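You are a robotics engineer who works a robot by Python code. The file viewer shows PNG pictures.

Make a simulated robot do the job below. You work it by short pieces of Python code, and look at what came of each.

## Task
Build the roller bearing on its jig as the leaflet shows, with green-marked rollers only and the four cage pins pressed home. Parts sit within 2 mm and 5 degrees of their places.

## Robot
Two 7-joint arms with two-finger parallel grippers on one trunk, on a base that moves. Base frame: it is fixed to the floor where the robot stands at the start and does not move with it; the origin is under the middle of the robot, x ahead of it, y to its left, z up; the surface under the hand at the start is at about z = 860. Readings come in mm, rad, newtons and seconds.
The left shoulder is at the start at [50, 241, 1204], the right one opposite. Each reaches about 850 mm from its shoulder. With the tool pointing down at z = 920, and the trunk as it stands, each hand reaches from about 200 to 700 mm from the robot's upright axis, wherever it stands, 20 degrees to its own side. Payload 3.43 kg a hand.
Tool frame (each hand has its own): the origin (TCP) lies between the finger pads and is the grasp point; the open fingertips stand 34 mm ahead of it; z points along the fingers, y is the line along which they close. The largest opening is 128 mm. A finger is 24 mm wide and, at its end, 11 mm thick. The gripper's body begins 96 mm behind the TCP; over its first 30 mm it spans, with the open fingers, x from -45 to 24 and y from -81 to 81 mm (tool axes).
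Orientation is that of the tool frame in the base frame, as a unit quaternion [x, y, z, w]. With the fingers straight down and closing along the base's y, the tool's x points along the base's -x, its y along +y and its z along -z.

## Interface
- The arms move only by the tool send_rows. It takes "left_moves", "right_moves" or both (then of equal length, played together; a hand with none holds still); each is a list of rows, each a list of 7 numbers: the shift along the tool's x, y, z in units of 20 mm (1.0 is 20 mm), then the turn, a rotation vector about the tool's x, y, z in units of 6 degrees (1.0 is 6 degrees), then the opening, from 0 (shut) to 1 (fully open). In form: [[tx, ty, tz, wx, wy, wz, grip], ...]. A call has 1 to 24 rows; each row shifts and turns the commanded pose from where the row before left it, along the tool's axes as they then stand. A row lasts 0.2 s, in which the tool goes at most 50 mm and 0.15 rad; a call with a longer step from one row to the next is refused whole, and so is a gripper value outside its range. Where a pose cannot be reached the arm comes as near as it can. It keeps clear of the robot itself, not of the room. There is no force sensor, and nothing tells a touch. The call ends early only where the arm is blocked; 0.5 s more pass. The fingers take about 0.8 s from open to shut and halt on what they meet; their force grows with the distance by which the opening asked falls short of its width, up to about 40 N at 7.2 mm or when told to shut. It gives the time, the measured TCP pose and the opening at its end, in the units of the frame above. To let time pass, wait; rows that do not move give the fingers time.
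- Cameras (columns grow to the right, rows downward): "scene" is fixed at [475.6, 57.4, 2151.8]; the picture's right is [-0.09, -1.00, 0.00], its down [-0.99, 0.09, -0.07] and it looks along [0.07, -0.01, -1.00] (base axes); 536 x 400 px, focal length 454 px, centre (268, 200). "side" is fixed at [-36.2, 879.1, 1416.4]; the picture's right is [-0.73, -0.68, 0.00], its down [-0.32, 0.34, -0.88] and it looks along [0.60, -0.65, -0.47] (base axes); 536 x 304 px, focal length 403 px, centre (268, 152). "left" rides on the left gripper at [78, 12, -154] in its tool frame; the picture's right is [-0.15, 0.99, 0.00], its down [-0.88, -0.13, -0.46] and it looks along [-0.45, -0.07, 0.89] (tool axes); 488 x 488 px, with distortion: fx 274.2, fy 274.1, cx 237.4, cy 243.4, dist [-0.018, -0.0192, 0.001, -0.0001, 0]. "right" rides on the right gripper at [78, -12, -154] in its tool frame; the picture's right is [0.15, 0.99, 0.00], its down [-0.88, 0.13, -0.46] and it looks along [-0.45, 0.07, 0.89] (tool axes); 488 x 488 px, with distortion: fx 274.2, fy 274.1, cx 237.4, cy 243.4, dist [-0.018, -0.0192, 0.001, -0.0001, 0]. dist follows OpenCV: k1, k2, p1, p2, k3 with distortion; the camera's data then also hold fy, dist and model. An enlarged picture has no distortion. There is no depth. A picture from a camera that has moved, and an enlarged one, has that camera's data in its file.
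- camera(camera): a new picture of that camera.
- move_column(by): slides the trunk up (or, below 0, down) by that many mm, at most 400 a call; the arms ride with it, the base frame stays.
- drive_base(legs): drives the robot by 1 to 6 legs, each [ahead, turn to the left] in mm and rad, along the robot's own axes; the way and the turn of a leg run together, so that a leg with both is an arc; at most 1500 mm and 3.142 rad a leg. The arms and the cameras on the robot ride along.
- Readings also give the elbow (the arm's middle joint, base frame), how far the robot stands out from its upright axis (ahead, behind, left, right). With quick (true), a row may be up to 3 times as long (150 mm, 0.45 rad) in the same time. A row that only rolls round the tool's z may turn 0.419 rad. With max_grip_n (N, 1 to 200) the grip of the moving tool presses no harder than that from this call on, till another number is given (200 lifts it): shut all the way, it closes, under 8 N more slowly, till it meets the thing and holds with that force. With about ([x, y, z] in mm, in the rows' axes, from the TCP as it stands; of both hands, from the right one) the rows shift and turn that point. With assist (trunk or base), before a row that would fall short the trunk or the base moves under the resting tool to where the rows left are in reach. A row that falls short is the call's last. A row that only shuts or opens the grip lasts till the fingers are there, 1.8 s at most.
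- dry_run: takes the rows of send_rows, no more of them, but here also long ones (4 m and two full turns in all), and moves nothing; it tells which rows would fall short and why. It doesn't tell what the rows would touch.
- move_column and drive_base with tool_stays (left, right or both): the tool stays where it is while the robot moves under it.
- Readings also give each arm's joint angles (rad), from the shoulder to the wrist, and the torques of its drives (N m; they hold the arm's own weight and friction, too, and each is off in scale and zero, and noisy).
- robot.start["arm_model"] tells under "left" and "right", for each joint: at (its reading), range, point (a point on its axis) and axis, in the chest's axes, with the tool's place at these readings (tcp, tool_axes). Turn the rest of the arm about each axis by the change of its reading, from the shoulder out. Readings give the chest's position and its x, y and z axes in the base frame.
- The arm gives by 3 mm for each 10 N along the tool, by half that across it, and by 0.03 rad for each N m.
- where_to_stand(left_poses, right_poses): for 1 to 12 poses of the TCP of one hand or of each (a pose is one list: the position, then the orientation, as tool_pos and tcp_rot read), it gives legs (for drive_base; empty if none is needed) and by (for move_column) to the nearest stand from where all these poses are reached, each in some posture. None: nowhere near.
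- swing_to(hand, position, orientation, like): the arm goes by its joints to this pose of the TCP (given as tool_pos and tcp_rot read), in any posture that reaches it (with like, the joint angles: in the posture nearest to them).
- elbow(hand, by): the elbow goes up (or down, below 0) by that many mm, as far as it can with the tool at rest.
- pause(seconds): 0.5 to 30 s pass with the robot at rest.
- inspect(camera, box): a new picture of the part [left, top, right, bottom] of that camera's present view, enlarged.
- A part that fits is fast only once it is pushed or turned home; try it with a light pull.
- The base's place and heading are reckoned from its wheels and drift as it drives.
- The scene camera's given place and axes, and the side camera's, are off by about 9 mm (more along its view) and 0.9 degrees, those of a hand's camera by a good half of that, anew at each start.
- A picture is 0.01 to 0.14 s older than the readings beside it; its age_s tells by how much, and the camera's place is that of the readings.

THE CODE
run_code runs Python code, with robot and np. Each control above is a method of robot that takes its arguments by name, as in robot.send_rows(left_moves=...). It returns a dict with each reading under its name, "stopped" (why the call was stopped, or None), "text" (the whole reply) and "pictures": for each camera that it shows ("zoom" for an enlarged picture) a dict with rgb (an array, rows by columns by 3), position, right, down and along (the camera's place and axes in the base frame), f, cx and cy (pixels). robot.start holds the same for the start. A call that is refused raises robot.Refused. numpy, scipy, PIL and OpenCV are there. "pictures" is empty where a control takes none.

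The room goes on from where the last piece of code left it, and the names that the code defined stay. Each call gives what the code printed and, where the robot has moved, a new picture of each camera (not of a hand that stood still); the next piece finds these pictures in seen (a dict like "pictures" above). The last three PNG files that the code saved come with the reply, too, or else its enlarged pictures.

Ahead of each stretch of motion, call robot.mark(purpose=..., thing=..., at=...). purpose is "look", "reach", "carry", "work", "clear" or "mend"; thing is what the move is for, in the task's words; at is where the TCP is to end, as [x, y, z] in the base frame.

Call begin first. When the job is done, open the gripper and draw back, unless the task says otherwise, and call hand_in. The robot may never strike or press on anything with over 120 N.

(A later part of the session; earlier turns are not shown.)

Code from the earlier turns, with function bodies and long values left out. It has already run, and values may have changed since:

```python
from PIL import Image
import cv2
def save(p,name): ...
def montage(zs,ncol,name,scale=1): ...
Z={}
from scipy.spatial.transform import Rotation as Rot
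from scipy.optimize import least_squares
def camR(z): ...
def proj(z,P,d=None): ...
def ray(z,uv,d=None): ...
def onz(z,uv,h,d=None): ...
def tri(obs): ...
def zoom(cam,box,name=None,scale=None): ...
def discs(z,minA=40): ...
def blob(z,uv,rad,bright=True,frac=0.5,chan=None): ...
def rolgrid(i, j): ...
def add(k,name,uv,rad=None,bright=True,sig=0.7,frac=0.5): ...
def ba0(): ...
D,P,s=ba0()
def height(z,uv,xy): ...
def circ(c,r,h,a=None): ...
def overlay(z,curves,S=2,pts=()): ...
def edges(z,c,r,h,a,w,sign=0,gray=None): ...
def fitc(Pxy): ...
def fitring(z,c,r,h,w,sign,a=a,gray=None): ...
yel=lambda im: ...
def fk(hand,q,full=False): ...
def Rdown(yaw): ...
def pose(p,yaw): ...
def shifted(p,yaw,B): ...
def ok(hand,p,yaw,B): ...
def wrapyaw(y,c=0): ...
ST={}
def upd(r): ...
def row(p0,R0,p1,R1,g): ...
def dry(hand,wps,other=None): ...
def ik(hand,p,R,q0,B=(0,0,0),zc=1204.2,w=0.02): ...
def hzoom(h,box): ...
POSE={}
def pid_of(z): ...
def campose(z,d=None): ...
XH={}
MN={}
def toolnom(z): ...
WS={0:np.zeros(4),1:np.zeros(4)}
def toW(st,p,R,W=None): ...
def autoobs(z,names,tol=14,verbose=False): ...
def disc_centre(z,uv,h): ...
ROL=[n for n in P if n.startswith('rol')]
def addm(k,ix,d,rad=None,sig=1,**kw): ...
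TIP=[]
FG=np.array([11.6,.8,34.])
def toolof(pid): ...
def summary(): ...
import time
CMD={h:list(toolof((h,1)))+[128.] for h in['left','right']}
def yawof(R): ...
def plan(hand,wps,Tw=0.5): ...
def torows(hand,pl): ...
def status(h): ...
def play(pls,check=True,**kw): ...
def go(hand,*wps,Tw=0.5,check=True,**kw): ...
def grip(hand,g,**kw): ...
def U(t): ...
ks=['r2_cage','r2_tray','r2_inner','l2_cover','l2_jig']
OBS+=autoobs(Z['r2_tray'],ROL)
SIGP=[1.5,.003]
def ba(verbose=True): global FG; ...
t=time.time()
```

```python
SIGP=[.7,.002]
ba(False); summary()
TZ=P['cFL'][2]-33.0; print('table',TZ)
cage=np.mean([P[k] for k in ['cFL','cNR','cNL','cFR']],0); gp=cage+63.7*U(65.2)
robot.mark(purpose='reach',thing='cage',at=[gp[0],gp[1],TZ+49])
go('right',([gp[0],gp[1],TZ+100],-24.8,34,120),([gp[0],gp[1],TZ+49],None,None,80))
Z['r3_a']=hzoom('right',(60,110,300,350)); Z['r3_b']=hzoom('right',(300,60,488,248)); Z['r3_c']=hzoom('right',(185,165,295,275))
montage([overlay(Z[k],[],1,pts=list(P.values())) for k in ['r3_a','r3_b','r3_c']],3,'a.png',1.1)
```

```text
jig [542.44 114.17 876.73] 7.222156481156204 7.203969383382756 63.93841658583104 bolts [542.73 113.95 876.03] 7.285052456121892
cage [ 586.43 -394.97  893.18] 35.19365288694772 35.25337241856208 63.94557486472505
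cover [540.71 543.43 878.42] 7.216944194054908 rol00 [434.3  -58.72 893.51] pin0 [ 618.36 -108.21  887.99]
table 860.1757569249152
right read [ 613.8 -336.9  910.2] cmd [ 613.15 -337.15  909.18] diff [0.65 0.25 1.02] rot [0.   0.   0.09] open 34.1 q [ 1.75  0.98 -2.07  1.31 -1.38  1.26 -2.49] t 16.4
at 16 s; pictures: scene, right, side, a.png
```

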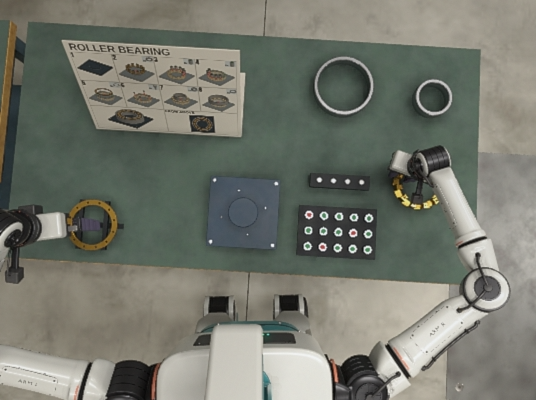

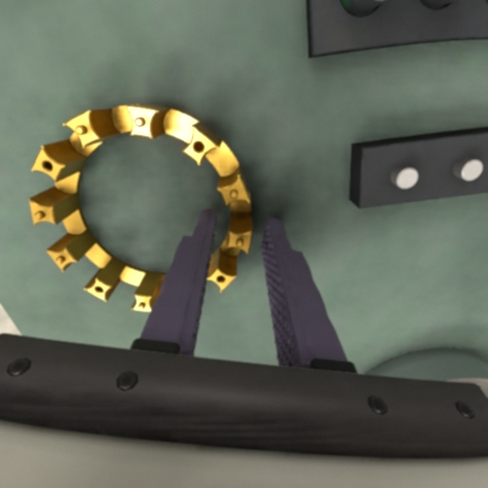

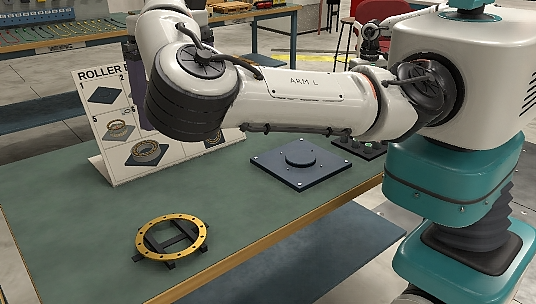

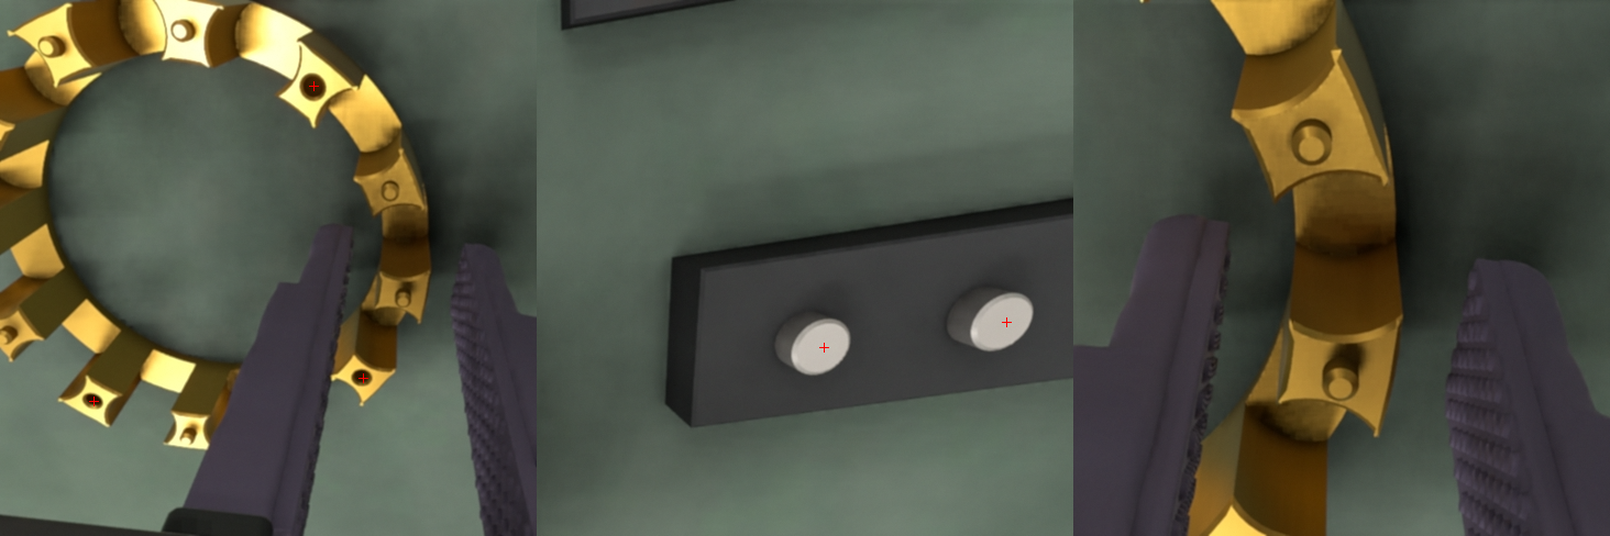

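```python
def hbox(h,Pw,half_mm,minpx=82):
    """zoom round a 3D point"""
    z=dict(LASTFULL[h]); C,R=campose(z); q=(np.array(Pw)-C)@R; x,y=q[:2]/q[2]; r2=x*x+y*y; k=1-.018*r2-.0192*r2*r2
    u,v=274.2*x*k+237.4,274.1*y*k+243.4; s=max(minpx/2,274*half_mm/q[2]); s=min(s,244)
    u=np.clip(u,s,488-s); v=np.clip(v,s,488-s)
    return hzoom(h,(u-s,v-s,u+s,v+s))
LASTFULL={}
def full(h):
    LASTFULL[h]=hzoom(h,(0,0,488,488)); return LASTFULL[h]
def holefit(z,p,r=3.6,sign=1,w=1.3,a=np.radians(np.arange(0,360,8))):
    uv=proj(z,p)[0]; C,R=campose(z); s=z['f']/((p-C)@R[:,2])
    b,A=blob(z,uv,int(6*s),bright=(sign<0)); c=onz(z,b,p[2])[0]
    x,res=fitring(z,c,r,p[2],w,sign,a); return proj(z,[x[0],x[1],p[2]])[0],x,res
full('right'); ims=[]
for n in ['cFL','cNR','cNL','cFR','pin3','pin2']:
    z=hbox('right',P[n],15); uv,x,res=holefit(z,P[n],*((3.6,1) if n[0]=='c' else (6.3,-1))); print(n,x,res,x[:2]-P[n][:2]); ims.append(overlay(z,[circ(x,x[2],P[n][2])[::4]],1))
    if n[0]=='c': OBS.append((z,n,uv,.7))
montage(ims,3,'a.png')
```

```text
cFL [ 638.38 -358.58    3.4 ] 0.009 [-0.33 -0.47]
cNR [ 534.05 -432.05    3.42] 0.007 [-0.15 -0.23]
cNL [ 549.49 -343.17    3.41] 0.0 [ 0.01 -0.4 ]
cFR [ 622.91 -447.48    3.39] 0.016 [-0.4  -0.27]
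pin3 [ 601.84 -228.03    6.47] 0.005 [-0.38 -0.9 ]
pin2 [ 607.3  -188.55    6.48] 0.001 [-0.32 -1.07]
at 16 s; pictures: a.png
```

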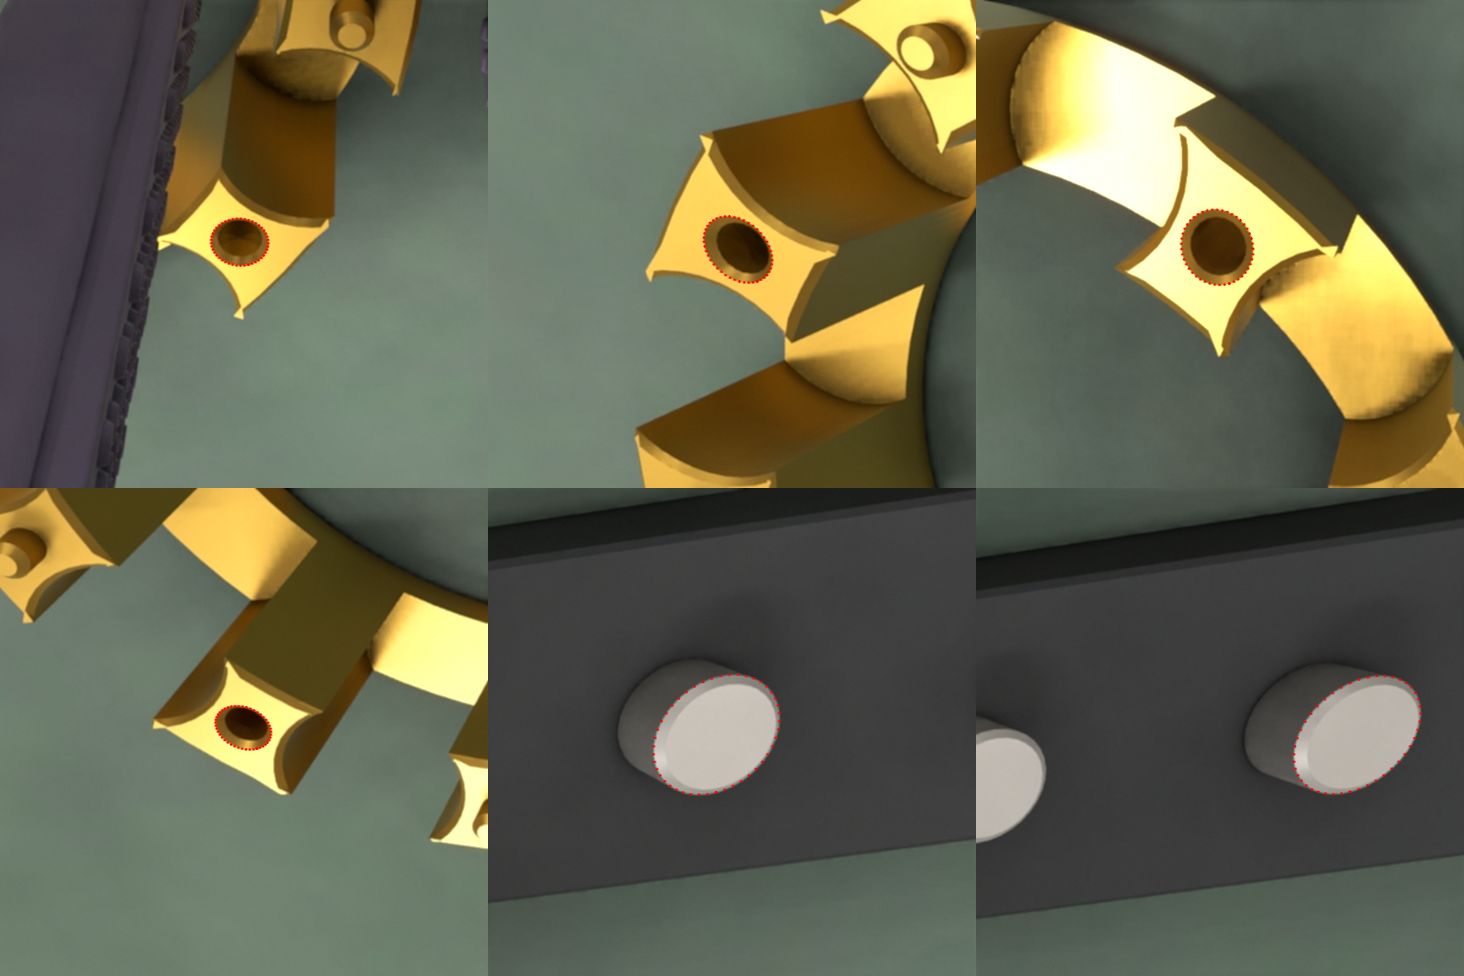

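```python
ba(False)
tau0=ST['right']['tau'].copy()
grip('right',0)
robot.mark(purpose='carry',thing='cage',at=[593,152,921])
p=CMD['right'][0]
go('right',(p+[0,0,65],None,None,110))
print(tau0,ST['right']['tau'])
def cage_pts(c,R,ang0):  # hole centres
    return np.array([c+R@(63.94*U(ang0+90*i)) for i in range(4)])
def pnp_obj(obs,model,c0,R0):
    def f(x):
        R=Rot.from_rotvec(x[3:]).as_matrix()@R0
        return np.concatenate([proj(z,c0+x[:3]+R@model[i])[0]-uv for z,i,uv in obs])
    s=least_squares(f,np.zeros(6),x_scale=[1,1,1,.01,.01,.01]); return c0+s.x[:3],Rot.from_rotvec(s.x[3:]).as_matrix()@R0,np.abs(s.fun).max()
CAGE=np.array([63.94*U(90*i) for i in range(4)])
def meas_cage(c,R,name='a.png',idx=range(4)):
    full('right'); obs=[];ims=[]
    for i in idx:
        p=c+R@CAGE[i]; z=hbox('right',p,15); uv,x,res=holefit(z,p); ims.append(overlay(z,[circ(x,x[2],p[2])[::4]],1))
        if res<.08 and abs(x[2]-3.4)<.3: obs.append((z,i,uv))
        else: print('bad',i,x,res)
    montage(ims,4,name,.7)
    return pnp_obj(obs,CAGE,c,R)
def tool_now(h): 
    z=LASTFULL[h]; C,R=campose(z); Rt=R@XH[h][1].T; return C-Rt@XH[h][0],Rt
cage=np.mean([P[k] for k in ['cFL','cNR','cNL','cFR']],0)
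c,R,e=meas_cage(cage+[0,0,65],Rot.from_euler('z',35.2,degrees=True).as_matrix())
tp,tR=tool_now('right'); print(c,Rot.from_matrix(R).as_euler('xyz',degrees=True),e,'in tool',tR.T@(c-tp),Rot.from_matrix(tR.T@R@np.diag([-1,1,-1])).as_euler('xyz',degrees=True))
```

```text
right read [ 613.7 -337.1  910.3] cmd [ 613.15 -337.15  909.18] diff [0.55 0.05 1.12] rot [0.   0.   0.09] open 15.0 q [ 1.75  0.98 -2.07  1.31 -1.38  1.27 -2.49] t 17.2
right read [ 612.5 -337.8  974.4] cmd [ 613.15 -337.15  974.18] diff [-0.65 -0.65  0.22] rot [ 0.22 -0.05 -0.02] open 15.0 q [ 1.87  1.01 -2.02  1.33 -1.37  1.42 -2.49] t 19.0
[14.37 -2.17  5.49 -1.36 -0.08  0.04 -0.05] [17.28 -2.92  7.4  -1.79 -0.57  0.23 -0.01]
bad 0 [ 639.14 -360.61    3.1 ] 0.604
[ 585.73 -395.43  952.05] [ 0.59 -0.88 35.12] 1.0231815394945443e-12 in tool [ -0.24 -63.86  22.58] [ -0.44  -0.66 -59.96]
at 19 s; pictures: scene, right, side, a.png
```

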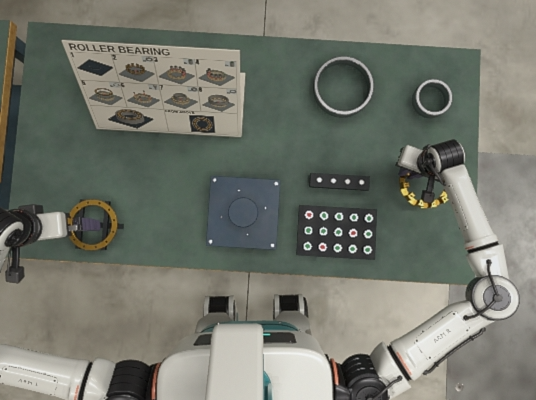

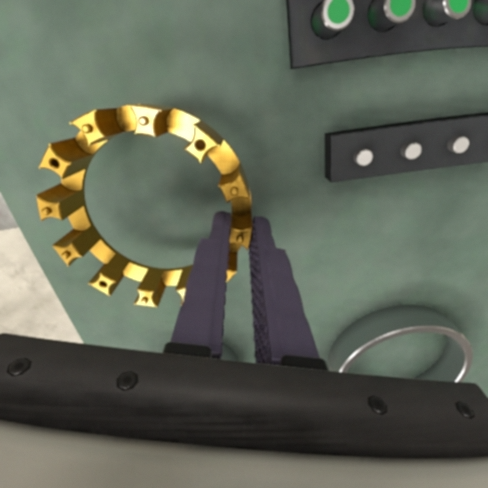

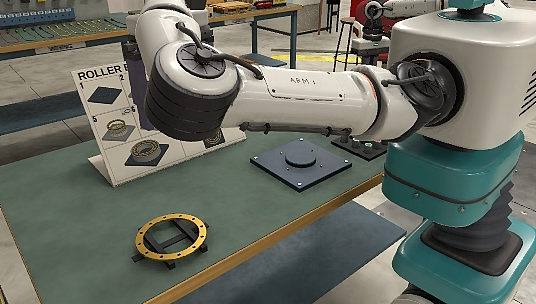

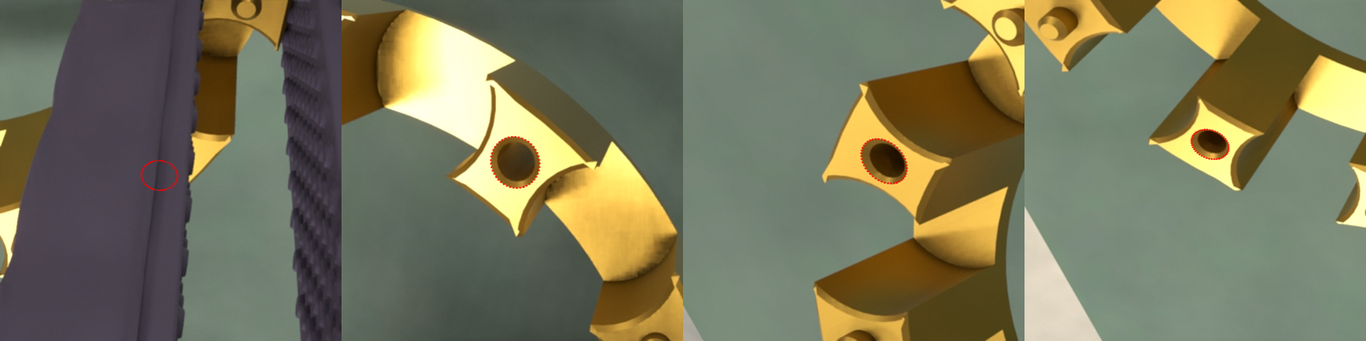

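```python
c,R,e=meas_cage(c,R,idx=[1,2,3])
tp,tR=tool_now('right'); print(c,Rot.from_matrix(R).as_euler('xyz',degrees=True),e,'in tool',tR.T@(c-tp))
z=hzoom('right',(185,165,295,275))
montage([Z['r3_c'],z],2,'a.png',1.5)
z2=zoom('scene',(380,135,469,215),'b.png',2)
print(robot.dry_run(right_moves=[[0,0,0,0,0,0,0]]))
```

```text
[ 585.73 -395.43  952.  ] [ 0.54 -0.84 35.12] 7.958078640513122e-13 in tool [ -0.25 -63.86  22.63]
{'stopped': None, 'text': 'every row is in reach', 'every row is in reach': '', 'pictures': {}}
at 19 s; pictures: scene, side, a.png, b.png
```

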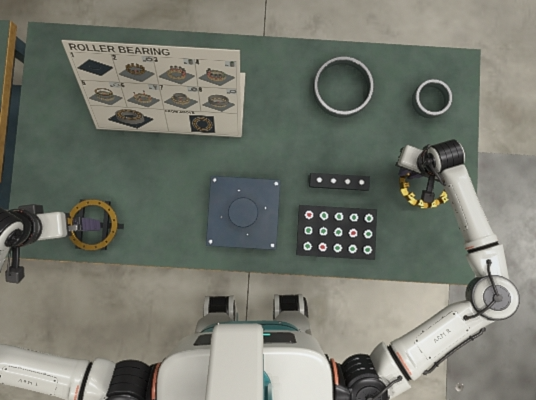

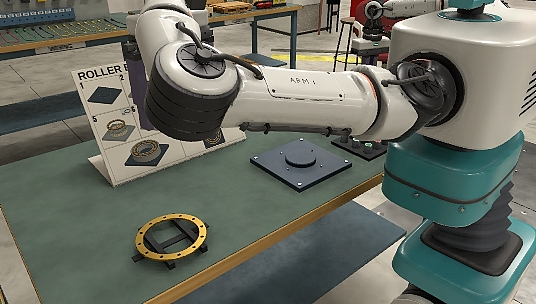

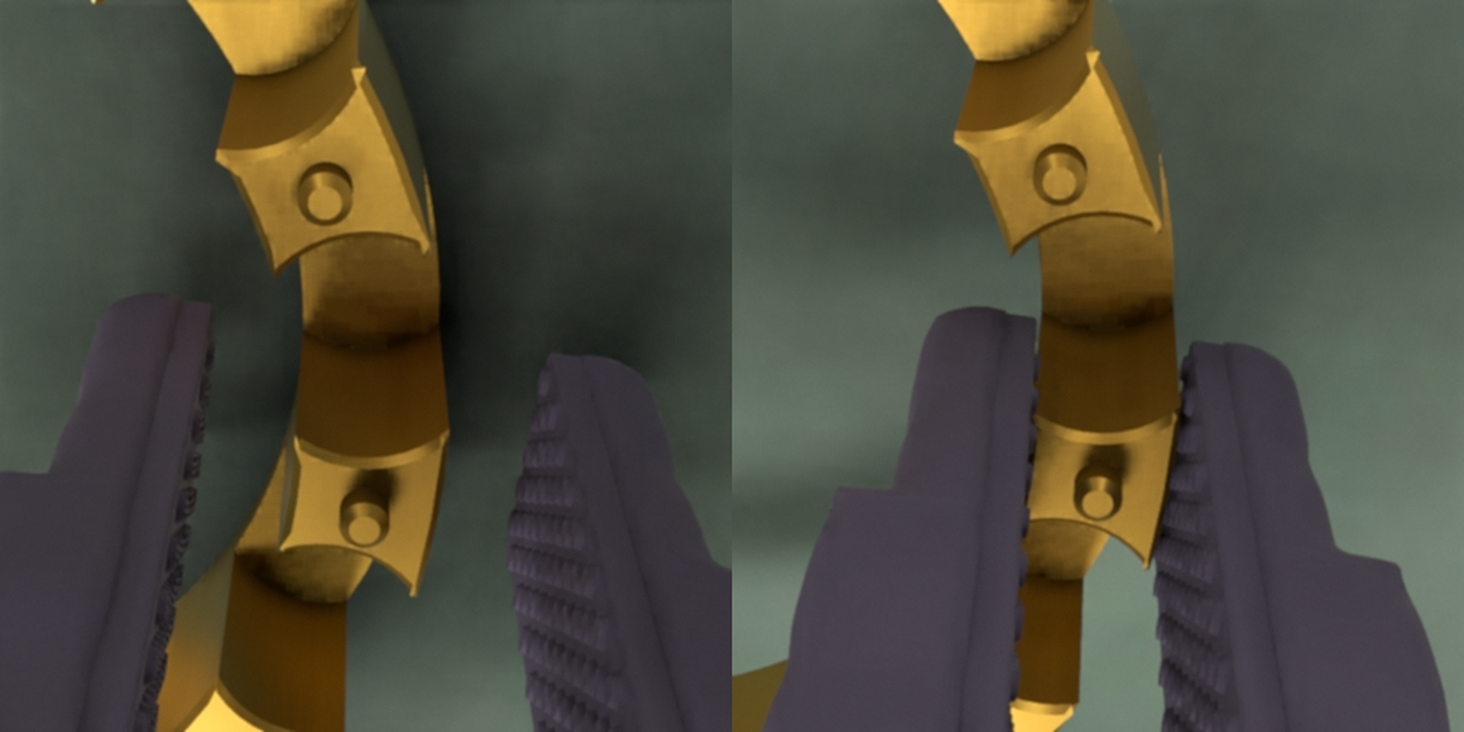

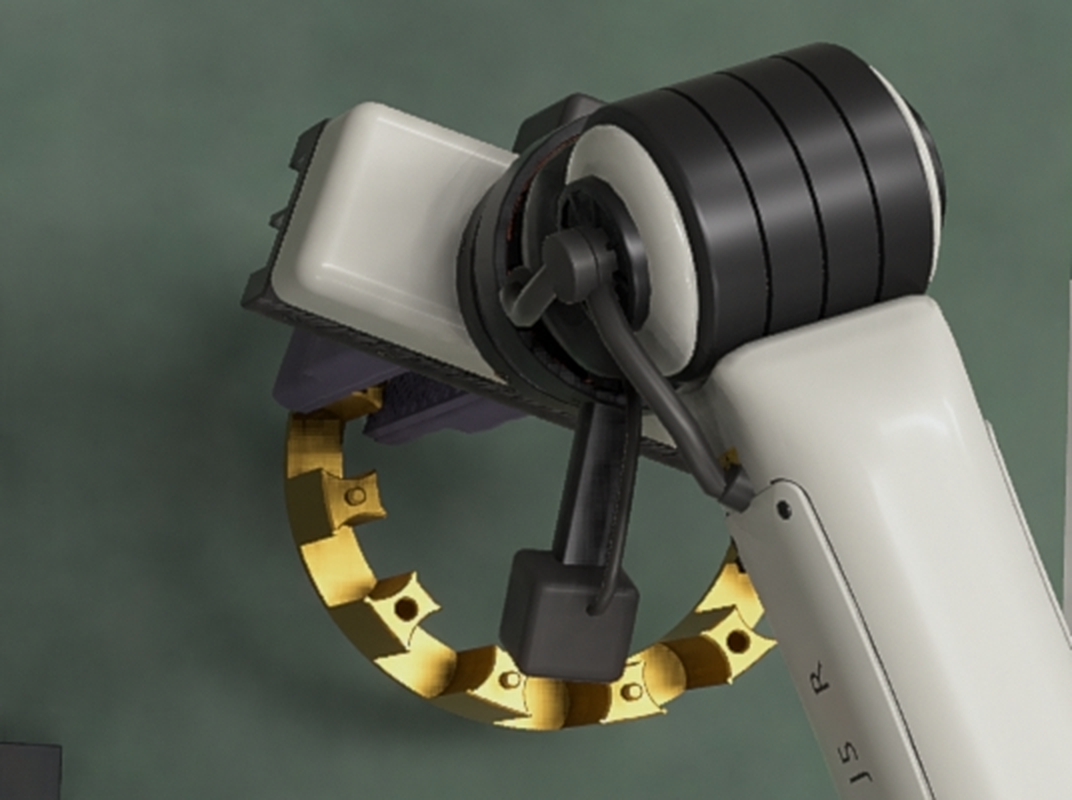

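```python
HELD=(tR.T@(c-tp),tR.T@R)
def tool_for(c,R,held): 
    Rt=R@held[1].T; return c-Rt@held[0],Rt
Rz=lambda a:Rot.from_euler('z',a,degrees=True).as_matrix()
p1,R1=tool_for(np.array([578,-322,952.]),Rz(28),HELD); print(p1,yawof(R1))
go('right',(p1,R1,None,110),Tw=.8)
full('right'); tp,tR=tool_now('right')
c,R,e=meas_cage(tp+tR@HELD[0],tR@HELD[1],idx=[1,2,3])
print(c,Rot.from_matrix(R).as_euler('xyz',degrees=True),e,'in tool',tR.T@(c-tp))
```

```text
[ 611.75 -267.45  973.79] -31.972995451212114
right read [ 611.6 -267.5  973.6] cmd [ 611.75 -267.45  973.79] diff [-0.15 -0.05 -0.19] rot [-0.06  0.07  0.03] open 15.0 q [ 1.88  0.93 -2.03  1.47 -1.37  1.4  -2.16] t 21.0
[ 578.23 -322.34  952.21] [ 0.09 -0.01 28.01] 7.958078640513122e-13 in tool [ -0.22 -63.84  22.52]
at 21 s; pictures: scene, right, side, a.png
```

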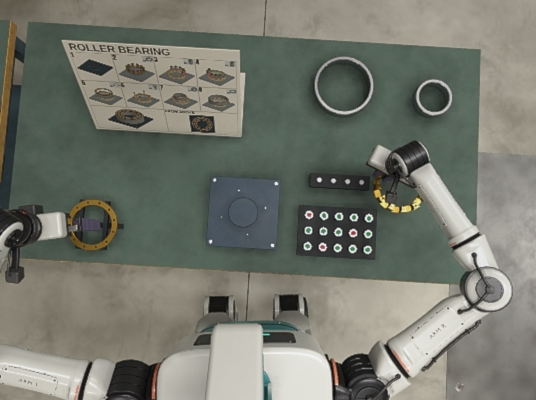

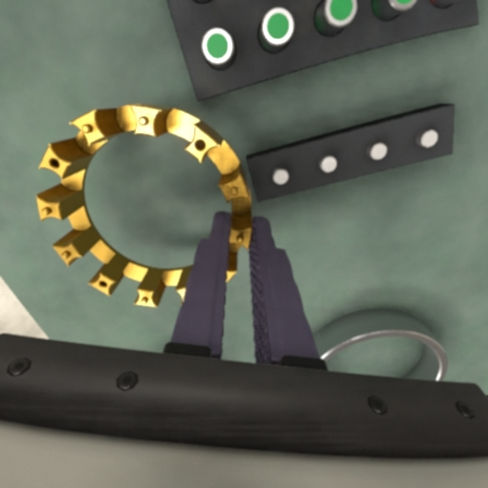

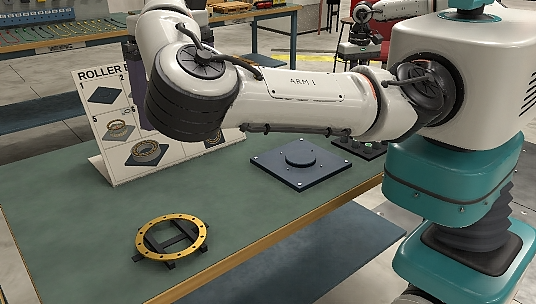

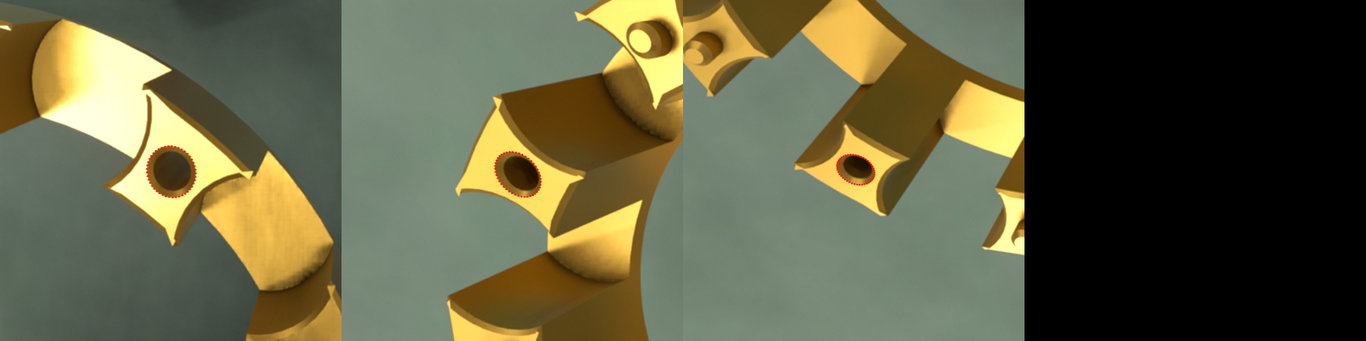

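```python
HELD=(tR.T@(c-tp),tR.T@R)
JC=np.mean([P[k] for k in ['dF','dN','dL','dR']],0); JC[:2]=(JC[:2]+np.mean([P[k] for k in ['bFL','bFR','bNL','bNR']],0)[:2])/2; JA=7.24; JZ=TZ+12
p1,R1=tool_for(np.array([JC[0],JC[1]-20,952.]),Rz(JA),HELD); p2,_=tool_for(np.array([JC[0],JC[1],JZ+33+20]),Rz(JA),HELD)
go('right',(p1,R1,None,170),(p2,None,None,70),Tw=.8)
full('right'); tp,tR=tool_now('right')
c,R,e=meas_cage(tp+tR@HELD[0],tR@HELD[1],idx=[1,2,3])
print(c,Rot.from_matrix(R).as_euler('xyz',degrees=True),e,'in tool',tR.T@(c-tp))
JN=['bFL','bFR','bNL','bNR','dF','dN','dL','dR']
ZJ={n:hbox('right',P[n],15) for n in JN}
montage([overlay(ZJ[n],[],1,pts=[P[n]]) for n in JN],4,'b.png',.8)
```

```text
right read [592.3 152.5 947.5] cmd [593.52 153.06 946.77] diff [-1.22 -0.56  0.73] rot [0.04 0.15 0.12] open 0.0 q [ 1.74 -0.05 -1.92  1.24 -1.28  1.32 -1.06] t 25.3
bad 1 [535.25 174.77   3.44] 0.352
bad 2 [480.24 106.85   3.06] 0.291
bad 3 [551.35  42.47   3.71] 0.344
Traceback (most recent call last):
  File "code27", line 7, in <module>
    c,R,e=meas_cage(tp+tR@HELD[0],tR@HELD[1],idx=[1,2,3])
          ~~~~~~~~~^^^^^^^^^^^^^^^^^^^^^^^^^^^^^^^^^^^^^^
  File "code24", line 24, in meas_cage
    return pnp_obj(obs,CAGE,c,R)
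  File "code24", line 15, in pnp_obj
    s=least_squares(f,np.zeros(6),x_scale=[1,1,1,.01,.01,.01]); return c0+s.x[:3],Rot.from_rotvec(s.x[3:]).as_matrix()@R0,np.abs(s.fun).max()
  File "code24", line 14, in f
    return np.concatenate([proj(z,c0+x[:3]+R@model[i])[0]-uv for z,i,uv in obs])
           ~~~~~~~~~~~~~~^^^^^^^^^^^^^^^^^^^^^^^^^^^^^^^^^^^^^^^^^^^^^^^^^^^^^^^
ValueError: need at least one array to concatenate
at 25 s; pictures: scene, right, side, a.png
```

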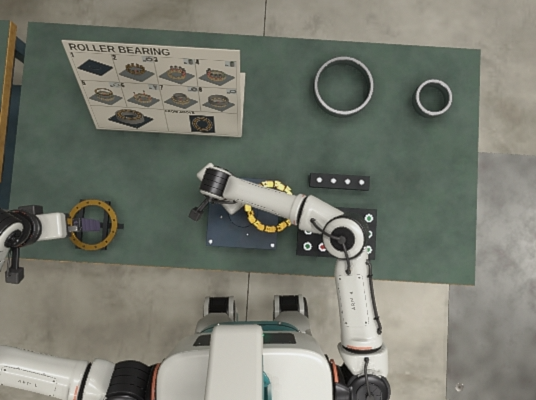

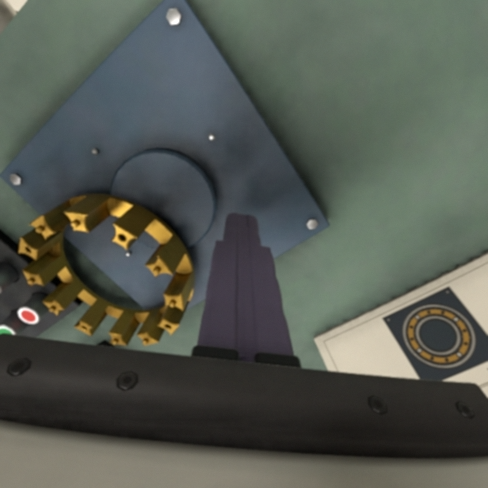

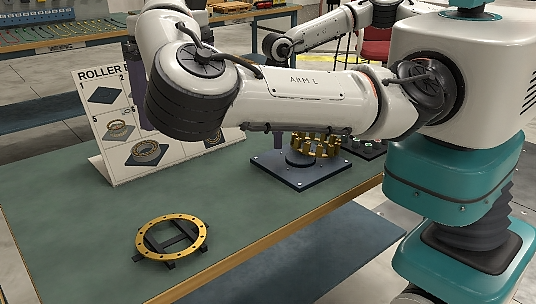

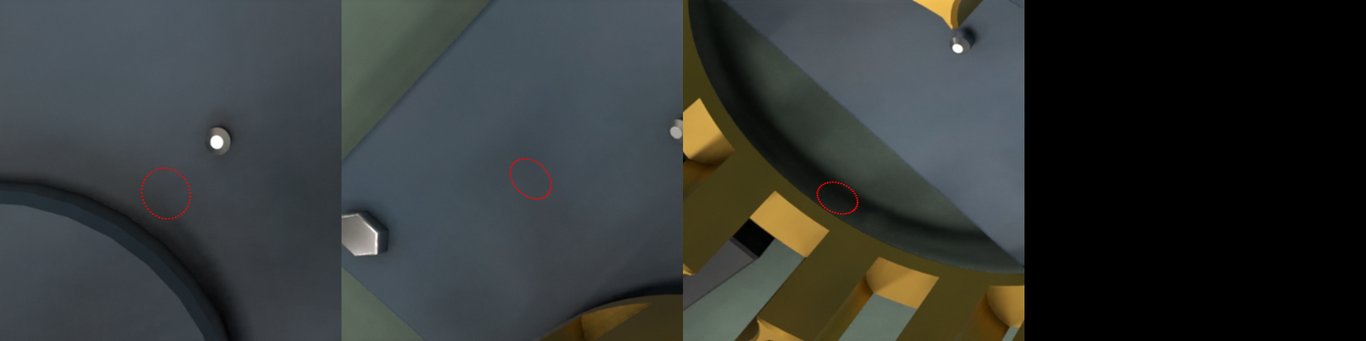

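```python
za=hzoom('right',(10,165,210,365)); zb=zoom('scene',(200,165,310,255)); zc=zoom('side',(270,120,370,178)); zd=zoom('scene',(292,160,392,265)); ze=hzoom('right',(0,230,130,360))
Image.fromarray(za['rgb']).resize((1220,1220),Image.LANCZOS).save('a.png')
montage([zb,zd,zc,ze],2,'b.png',1.4)
print(ST['right'])
```

```text
{'p': array([592.3, 152.5, 947.5]), 'R': array([[-0.61,  0.79, -0.01],
       [ 0.79,  0.61, -0.01],
       [ 0.  , -0.02, -1.  ]]), 'g': 0.0, 'q': array([ 1.74, -0.05, -1.92,  1.24, -1.28,  1.32, -1.06]), 'tau': array([15.19,  1.2 ,  5.29, -2.09, -0.1 ,  0.  , -0.07]), 'el': array([ 462.1, -103.8, 1255.2])}
at 25 s; pictures: a.png, b.png
```

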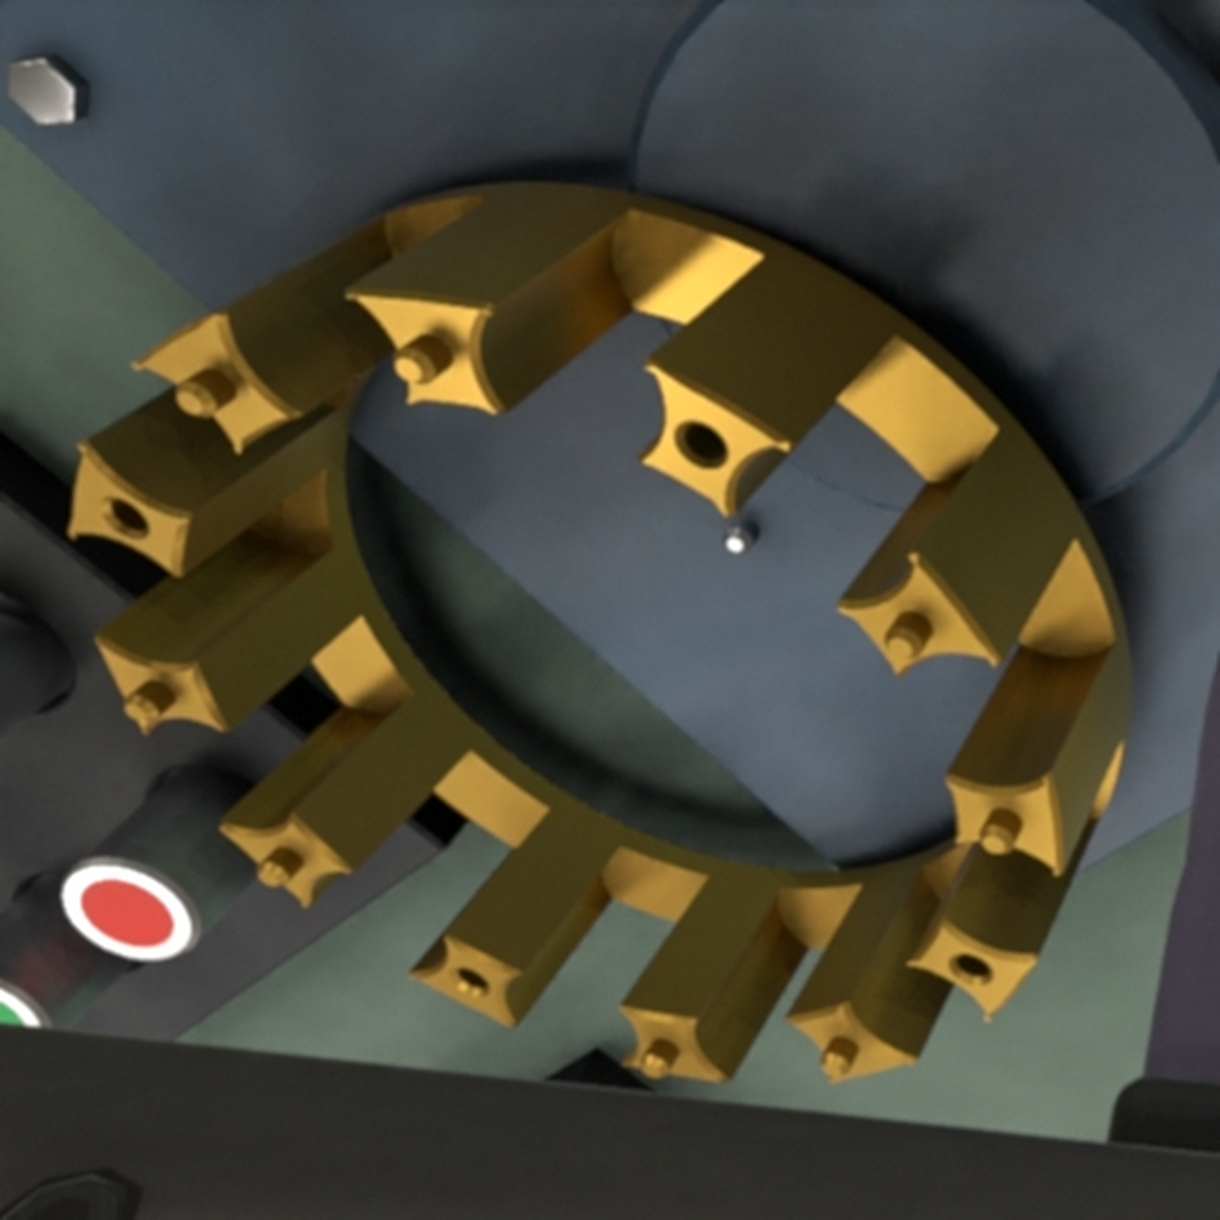

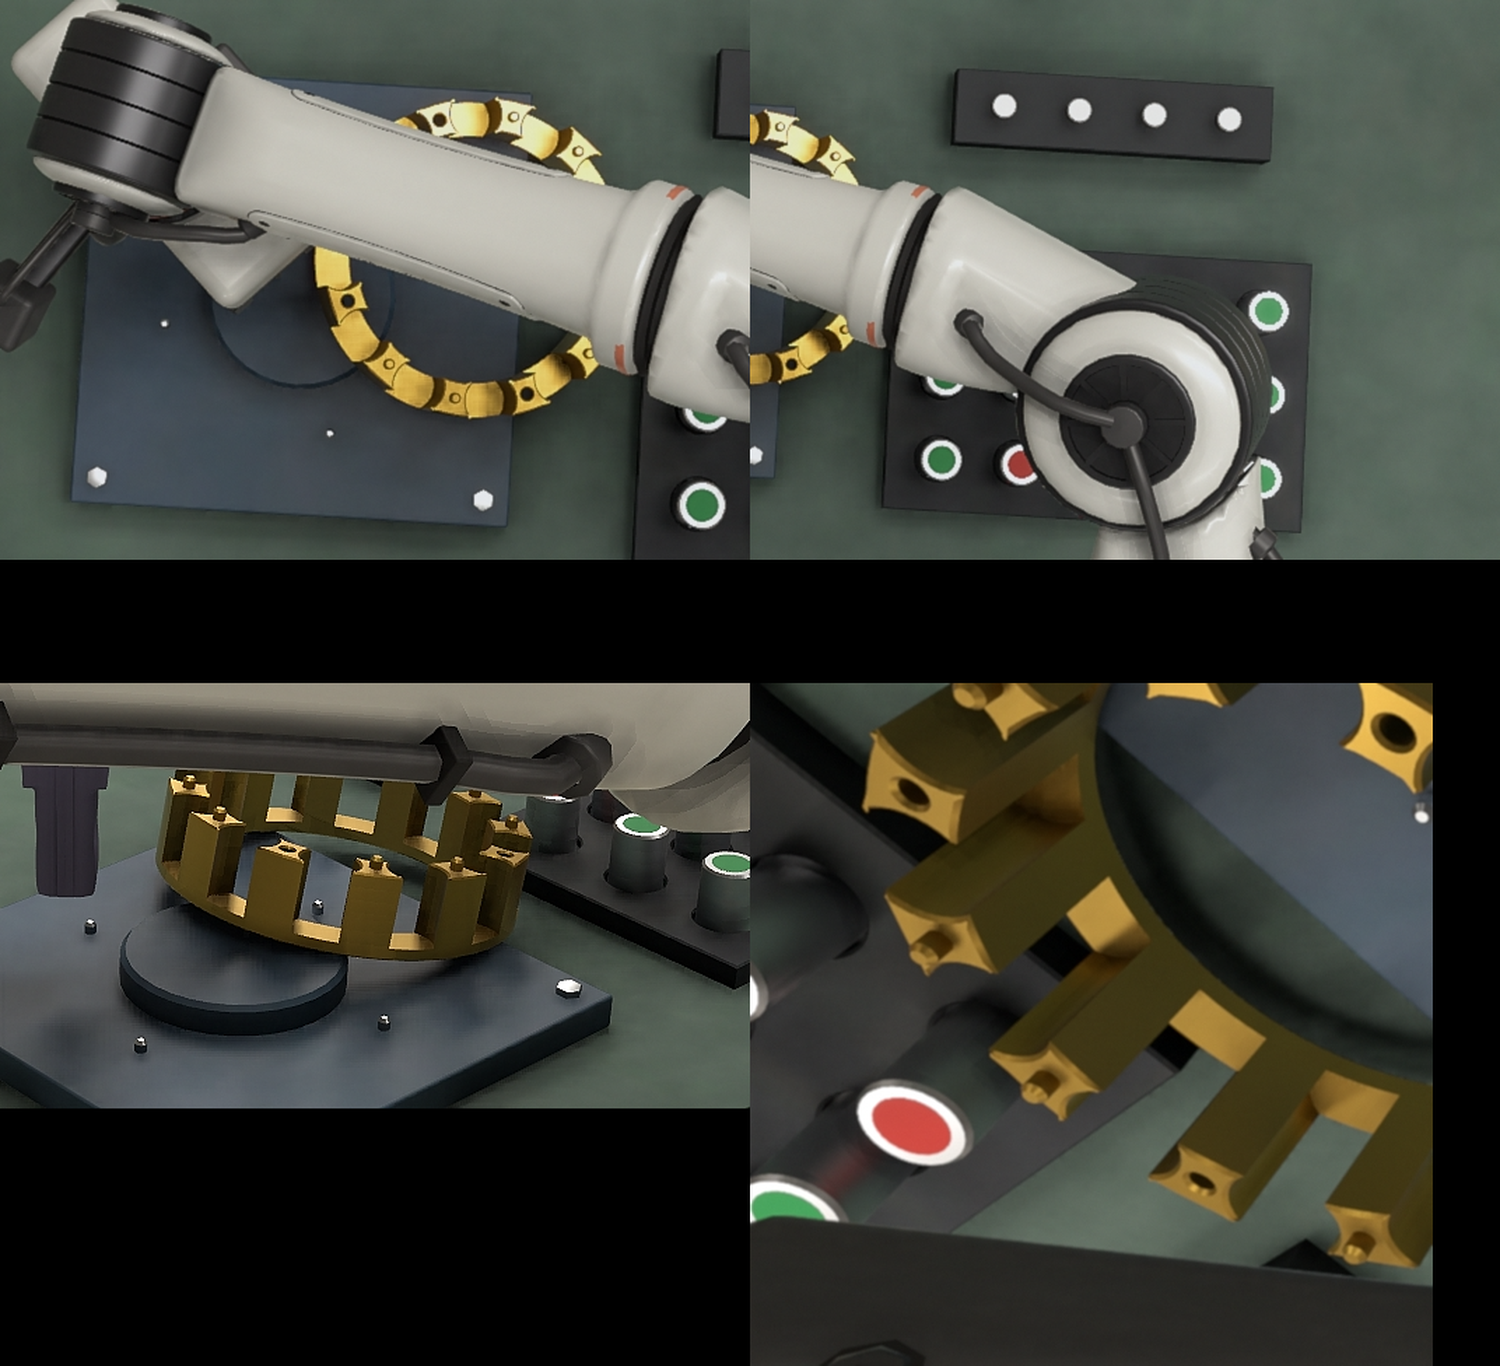

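```python
for n,uv in dict(bNL=(97,477),bNR=(483,499)).items():
    u,A=blob(zb,np.array(uv)/1.4,11,True,.35); print(n,onz(zb,u,P[n][2])[0]-P[n])
for n,uv in dict(pin0=(1004,105),pin3=(1229,119)).items():
    u,A=blob(zd,np.array(uv)/1.4-[536,0],16); print(n,onz(zd,u,P[n][2])[0]-P[n])
for o in autoobs(zd,ROL): print(o[1],onz(zd,o[2],P[o[1]][2])[0]-P[o[1]])
JN=['bFL','bNL','bNR','dN','dL','dR']
ZJ={n:hbox('right',P[n],15) for n in JN}
montage([overlay(ZJ[n],[],1,pts=[P[n]]) for n in JN],3,'b.png',1)
obs=[(za,i,np.array(uv)/2.5) for i,uv in enumerate([(970,967),(702,441),(128,515),(471,981)])]
c,R,e=pnp_obj(obs,CAGE,np.array([565,45,910.]),Rz(20)); print(c,Rot.from_matrix(R).as_euler('xyz',degrees=True),e)
zf=hzoom('right',(160,200,330,370))
def ftool(z,uv,x=11.7):
    C,v=ray(z,uv); tp,tR=tool_now(z['cam']); C=tR.T@(C-tp); v=v@tR; return C+v*((x-C[0])/v[:,0])[:,None]
im=zf['rgb'].astype(int); m=(im[...,2]>im[...,1]+4)&(im[...,0]>im[...,1])
for rw in range(36,400,12):
    xs=np.nonzero(m[rw,100:400])[0]+100
    if len(xs)>10: print(rw,ftool(zf,[(xs.min(),rw+.5),(xs.max()+1,rw+.5)])[:,1:].ravel())
Image.fromarray(zf['rgb']).resize((976,976)).save('a.png')
```

```text
bNL [-0.03  0.16  0.  ]
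bNR [ 0.05  0.02 -0.  ]
pin0 [-0.01  0.02  0.  ]
pin3 [ 0.07 -0.06  0.  ]
rol24 [ 0.02 -0.02  0.  ]
[552.52  30.73 911.52] [ 8.84 -4.68 13.42] 0.21731007934837976
48 [-10.66  25.83   7.95  32.75]
60 [-11.05  18.59   9.77  26.01]
72 [-11.21  11.9   10.06  19.18]
84 [-11.35   5.66  10.11  12.71]
96 [-11.49  -0.19   9.48   6.44]
108 [-11.42  -5.63   9.97   0.88]
120 [-15.14 -11.86  10.01  -4.49]
132 [-15.15 -16.67  10.66  -9.37]
144 [-15.7  -21.36  14.87 -13.02]
156 [-15.87 -25.69  15.36 -17.46]
168 [-15.86 -29.75  15.64 -21.73]
180 [-15.69 -33.56  15.34 -25.92]
192 [-15.69 -37.23  15.24 -29.86]
204 [-15.54 -40.67  14.97 -33.64]
216 [-15.54 -44.    14.88 -37.2 ]
228 [-15.84 -47.23  14.97 -40.56]
240 [-15.83 -50.24  15.22 -43.73]
252 [-15.83 -53.13  15.45 -46.76]
264 [-15.83 -55.89  15.36 -49.73]
276 [-15.69 -58.51  15.43 -52.54]
288 [-15.55 -61.02  15.2  -55.29]
300 [-15.42 -63.42  14.97 -57.93]
312 [-15.43 -65.76  14.9  -60.43]
324 [-15.68 -68.05  14.97 -62.81]
336 [-15.81 -70.22  15.04 -65.1 ]
348 [-15.8  -72.3   15.38 -67.26]
360 [-15.8  -74.3   15.44 -69.38]
372 [-15.8  -76.22  15.5  -71.43]
384 [-15.79 -78.08  15.42 -73.43]
396 [-15.9  -79.88  15.48 -75.33]
at 25 s; pictures: b.png, a.png
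```

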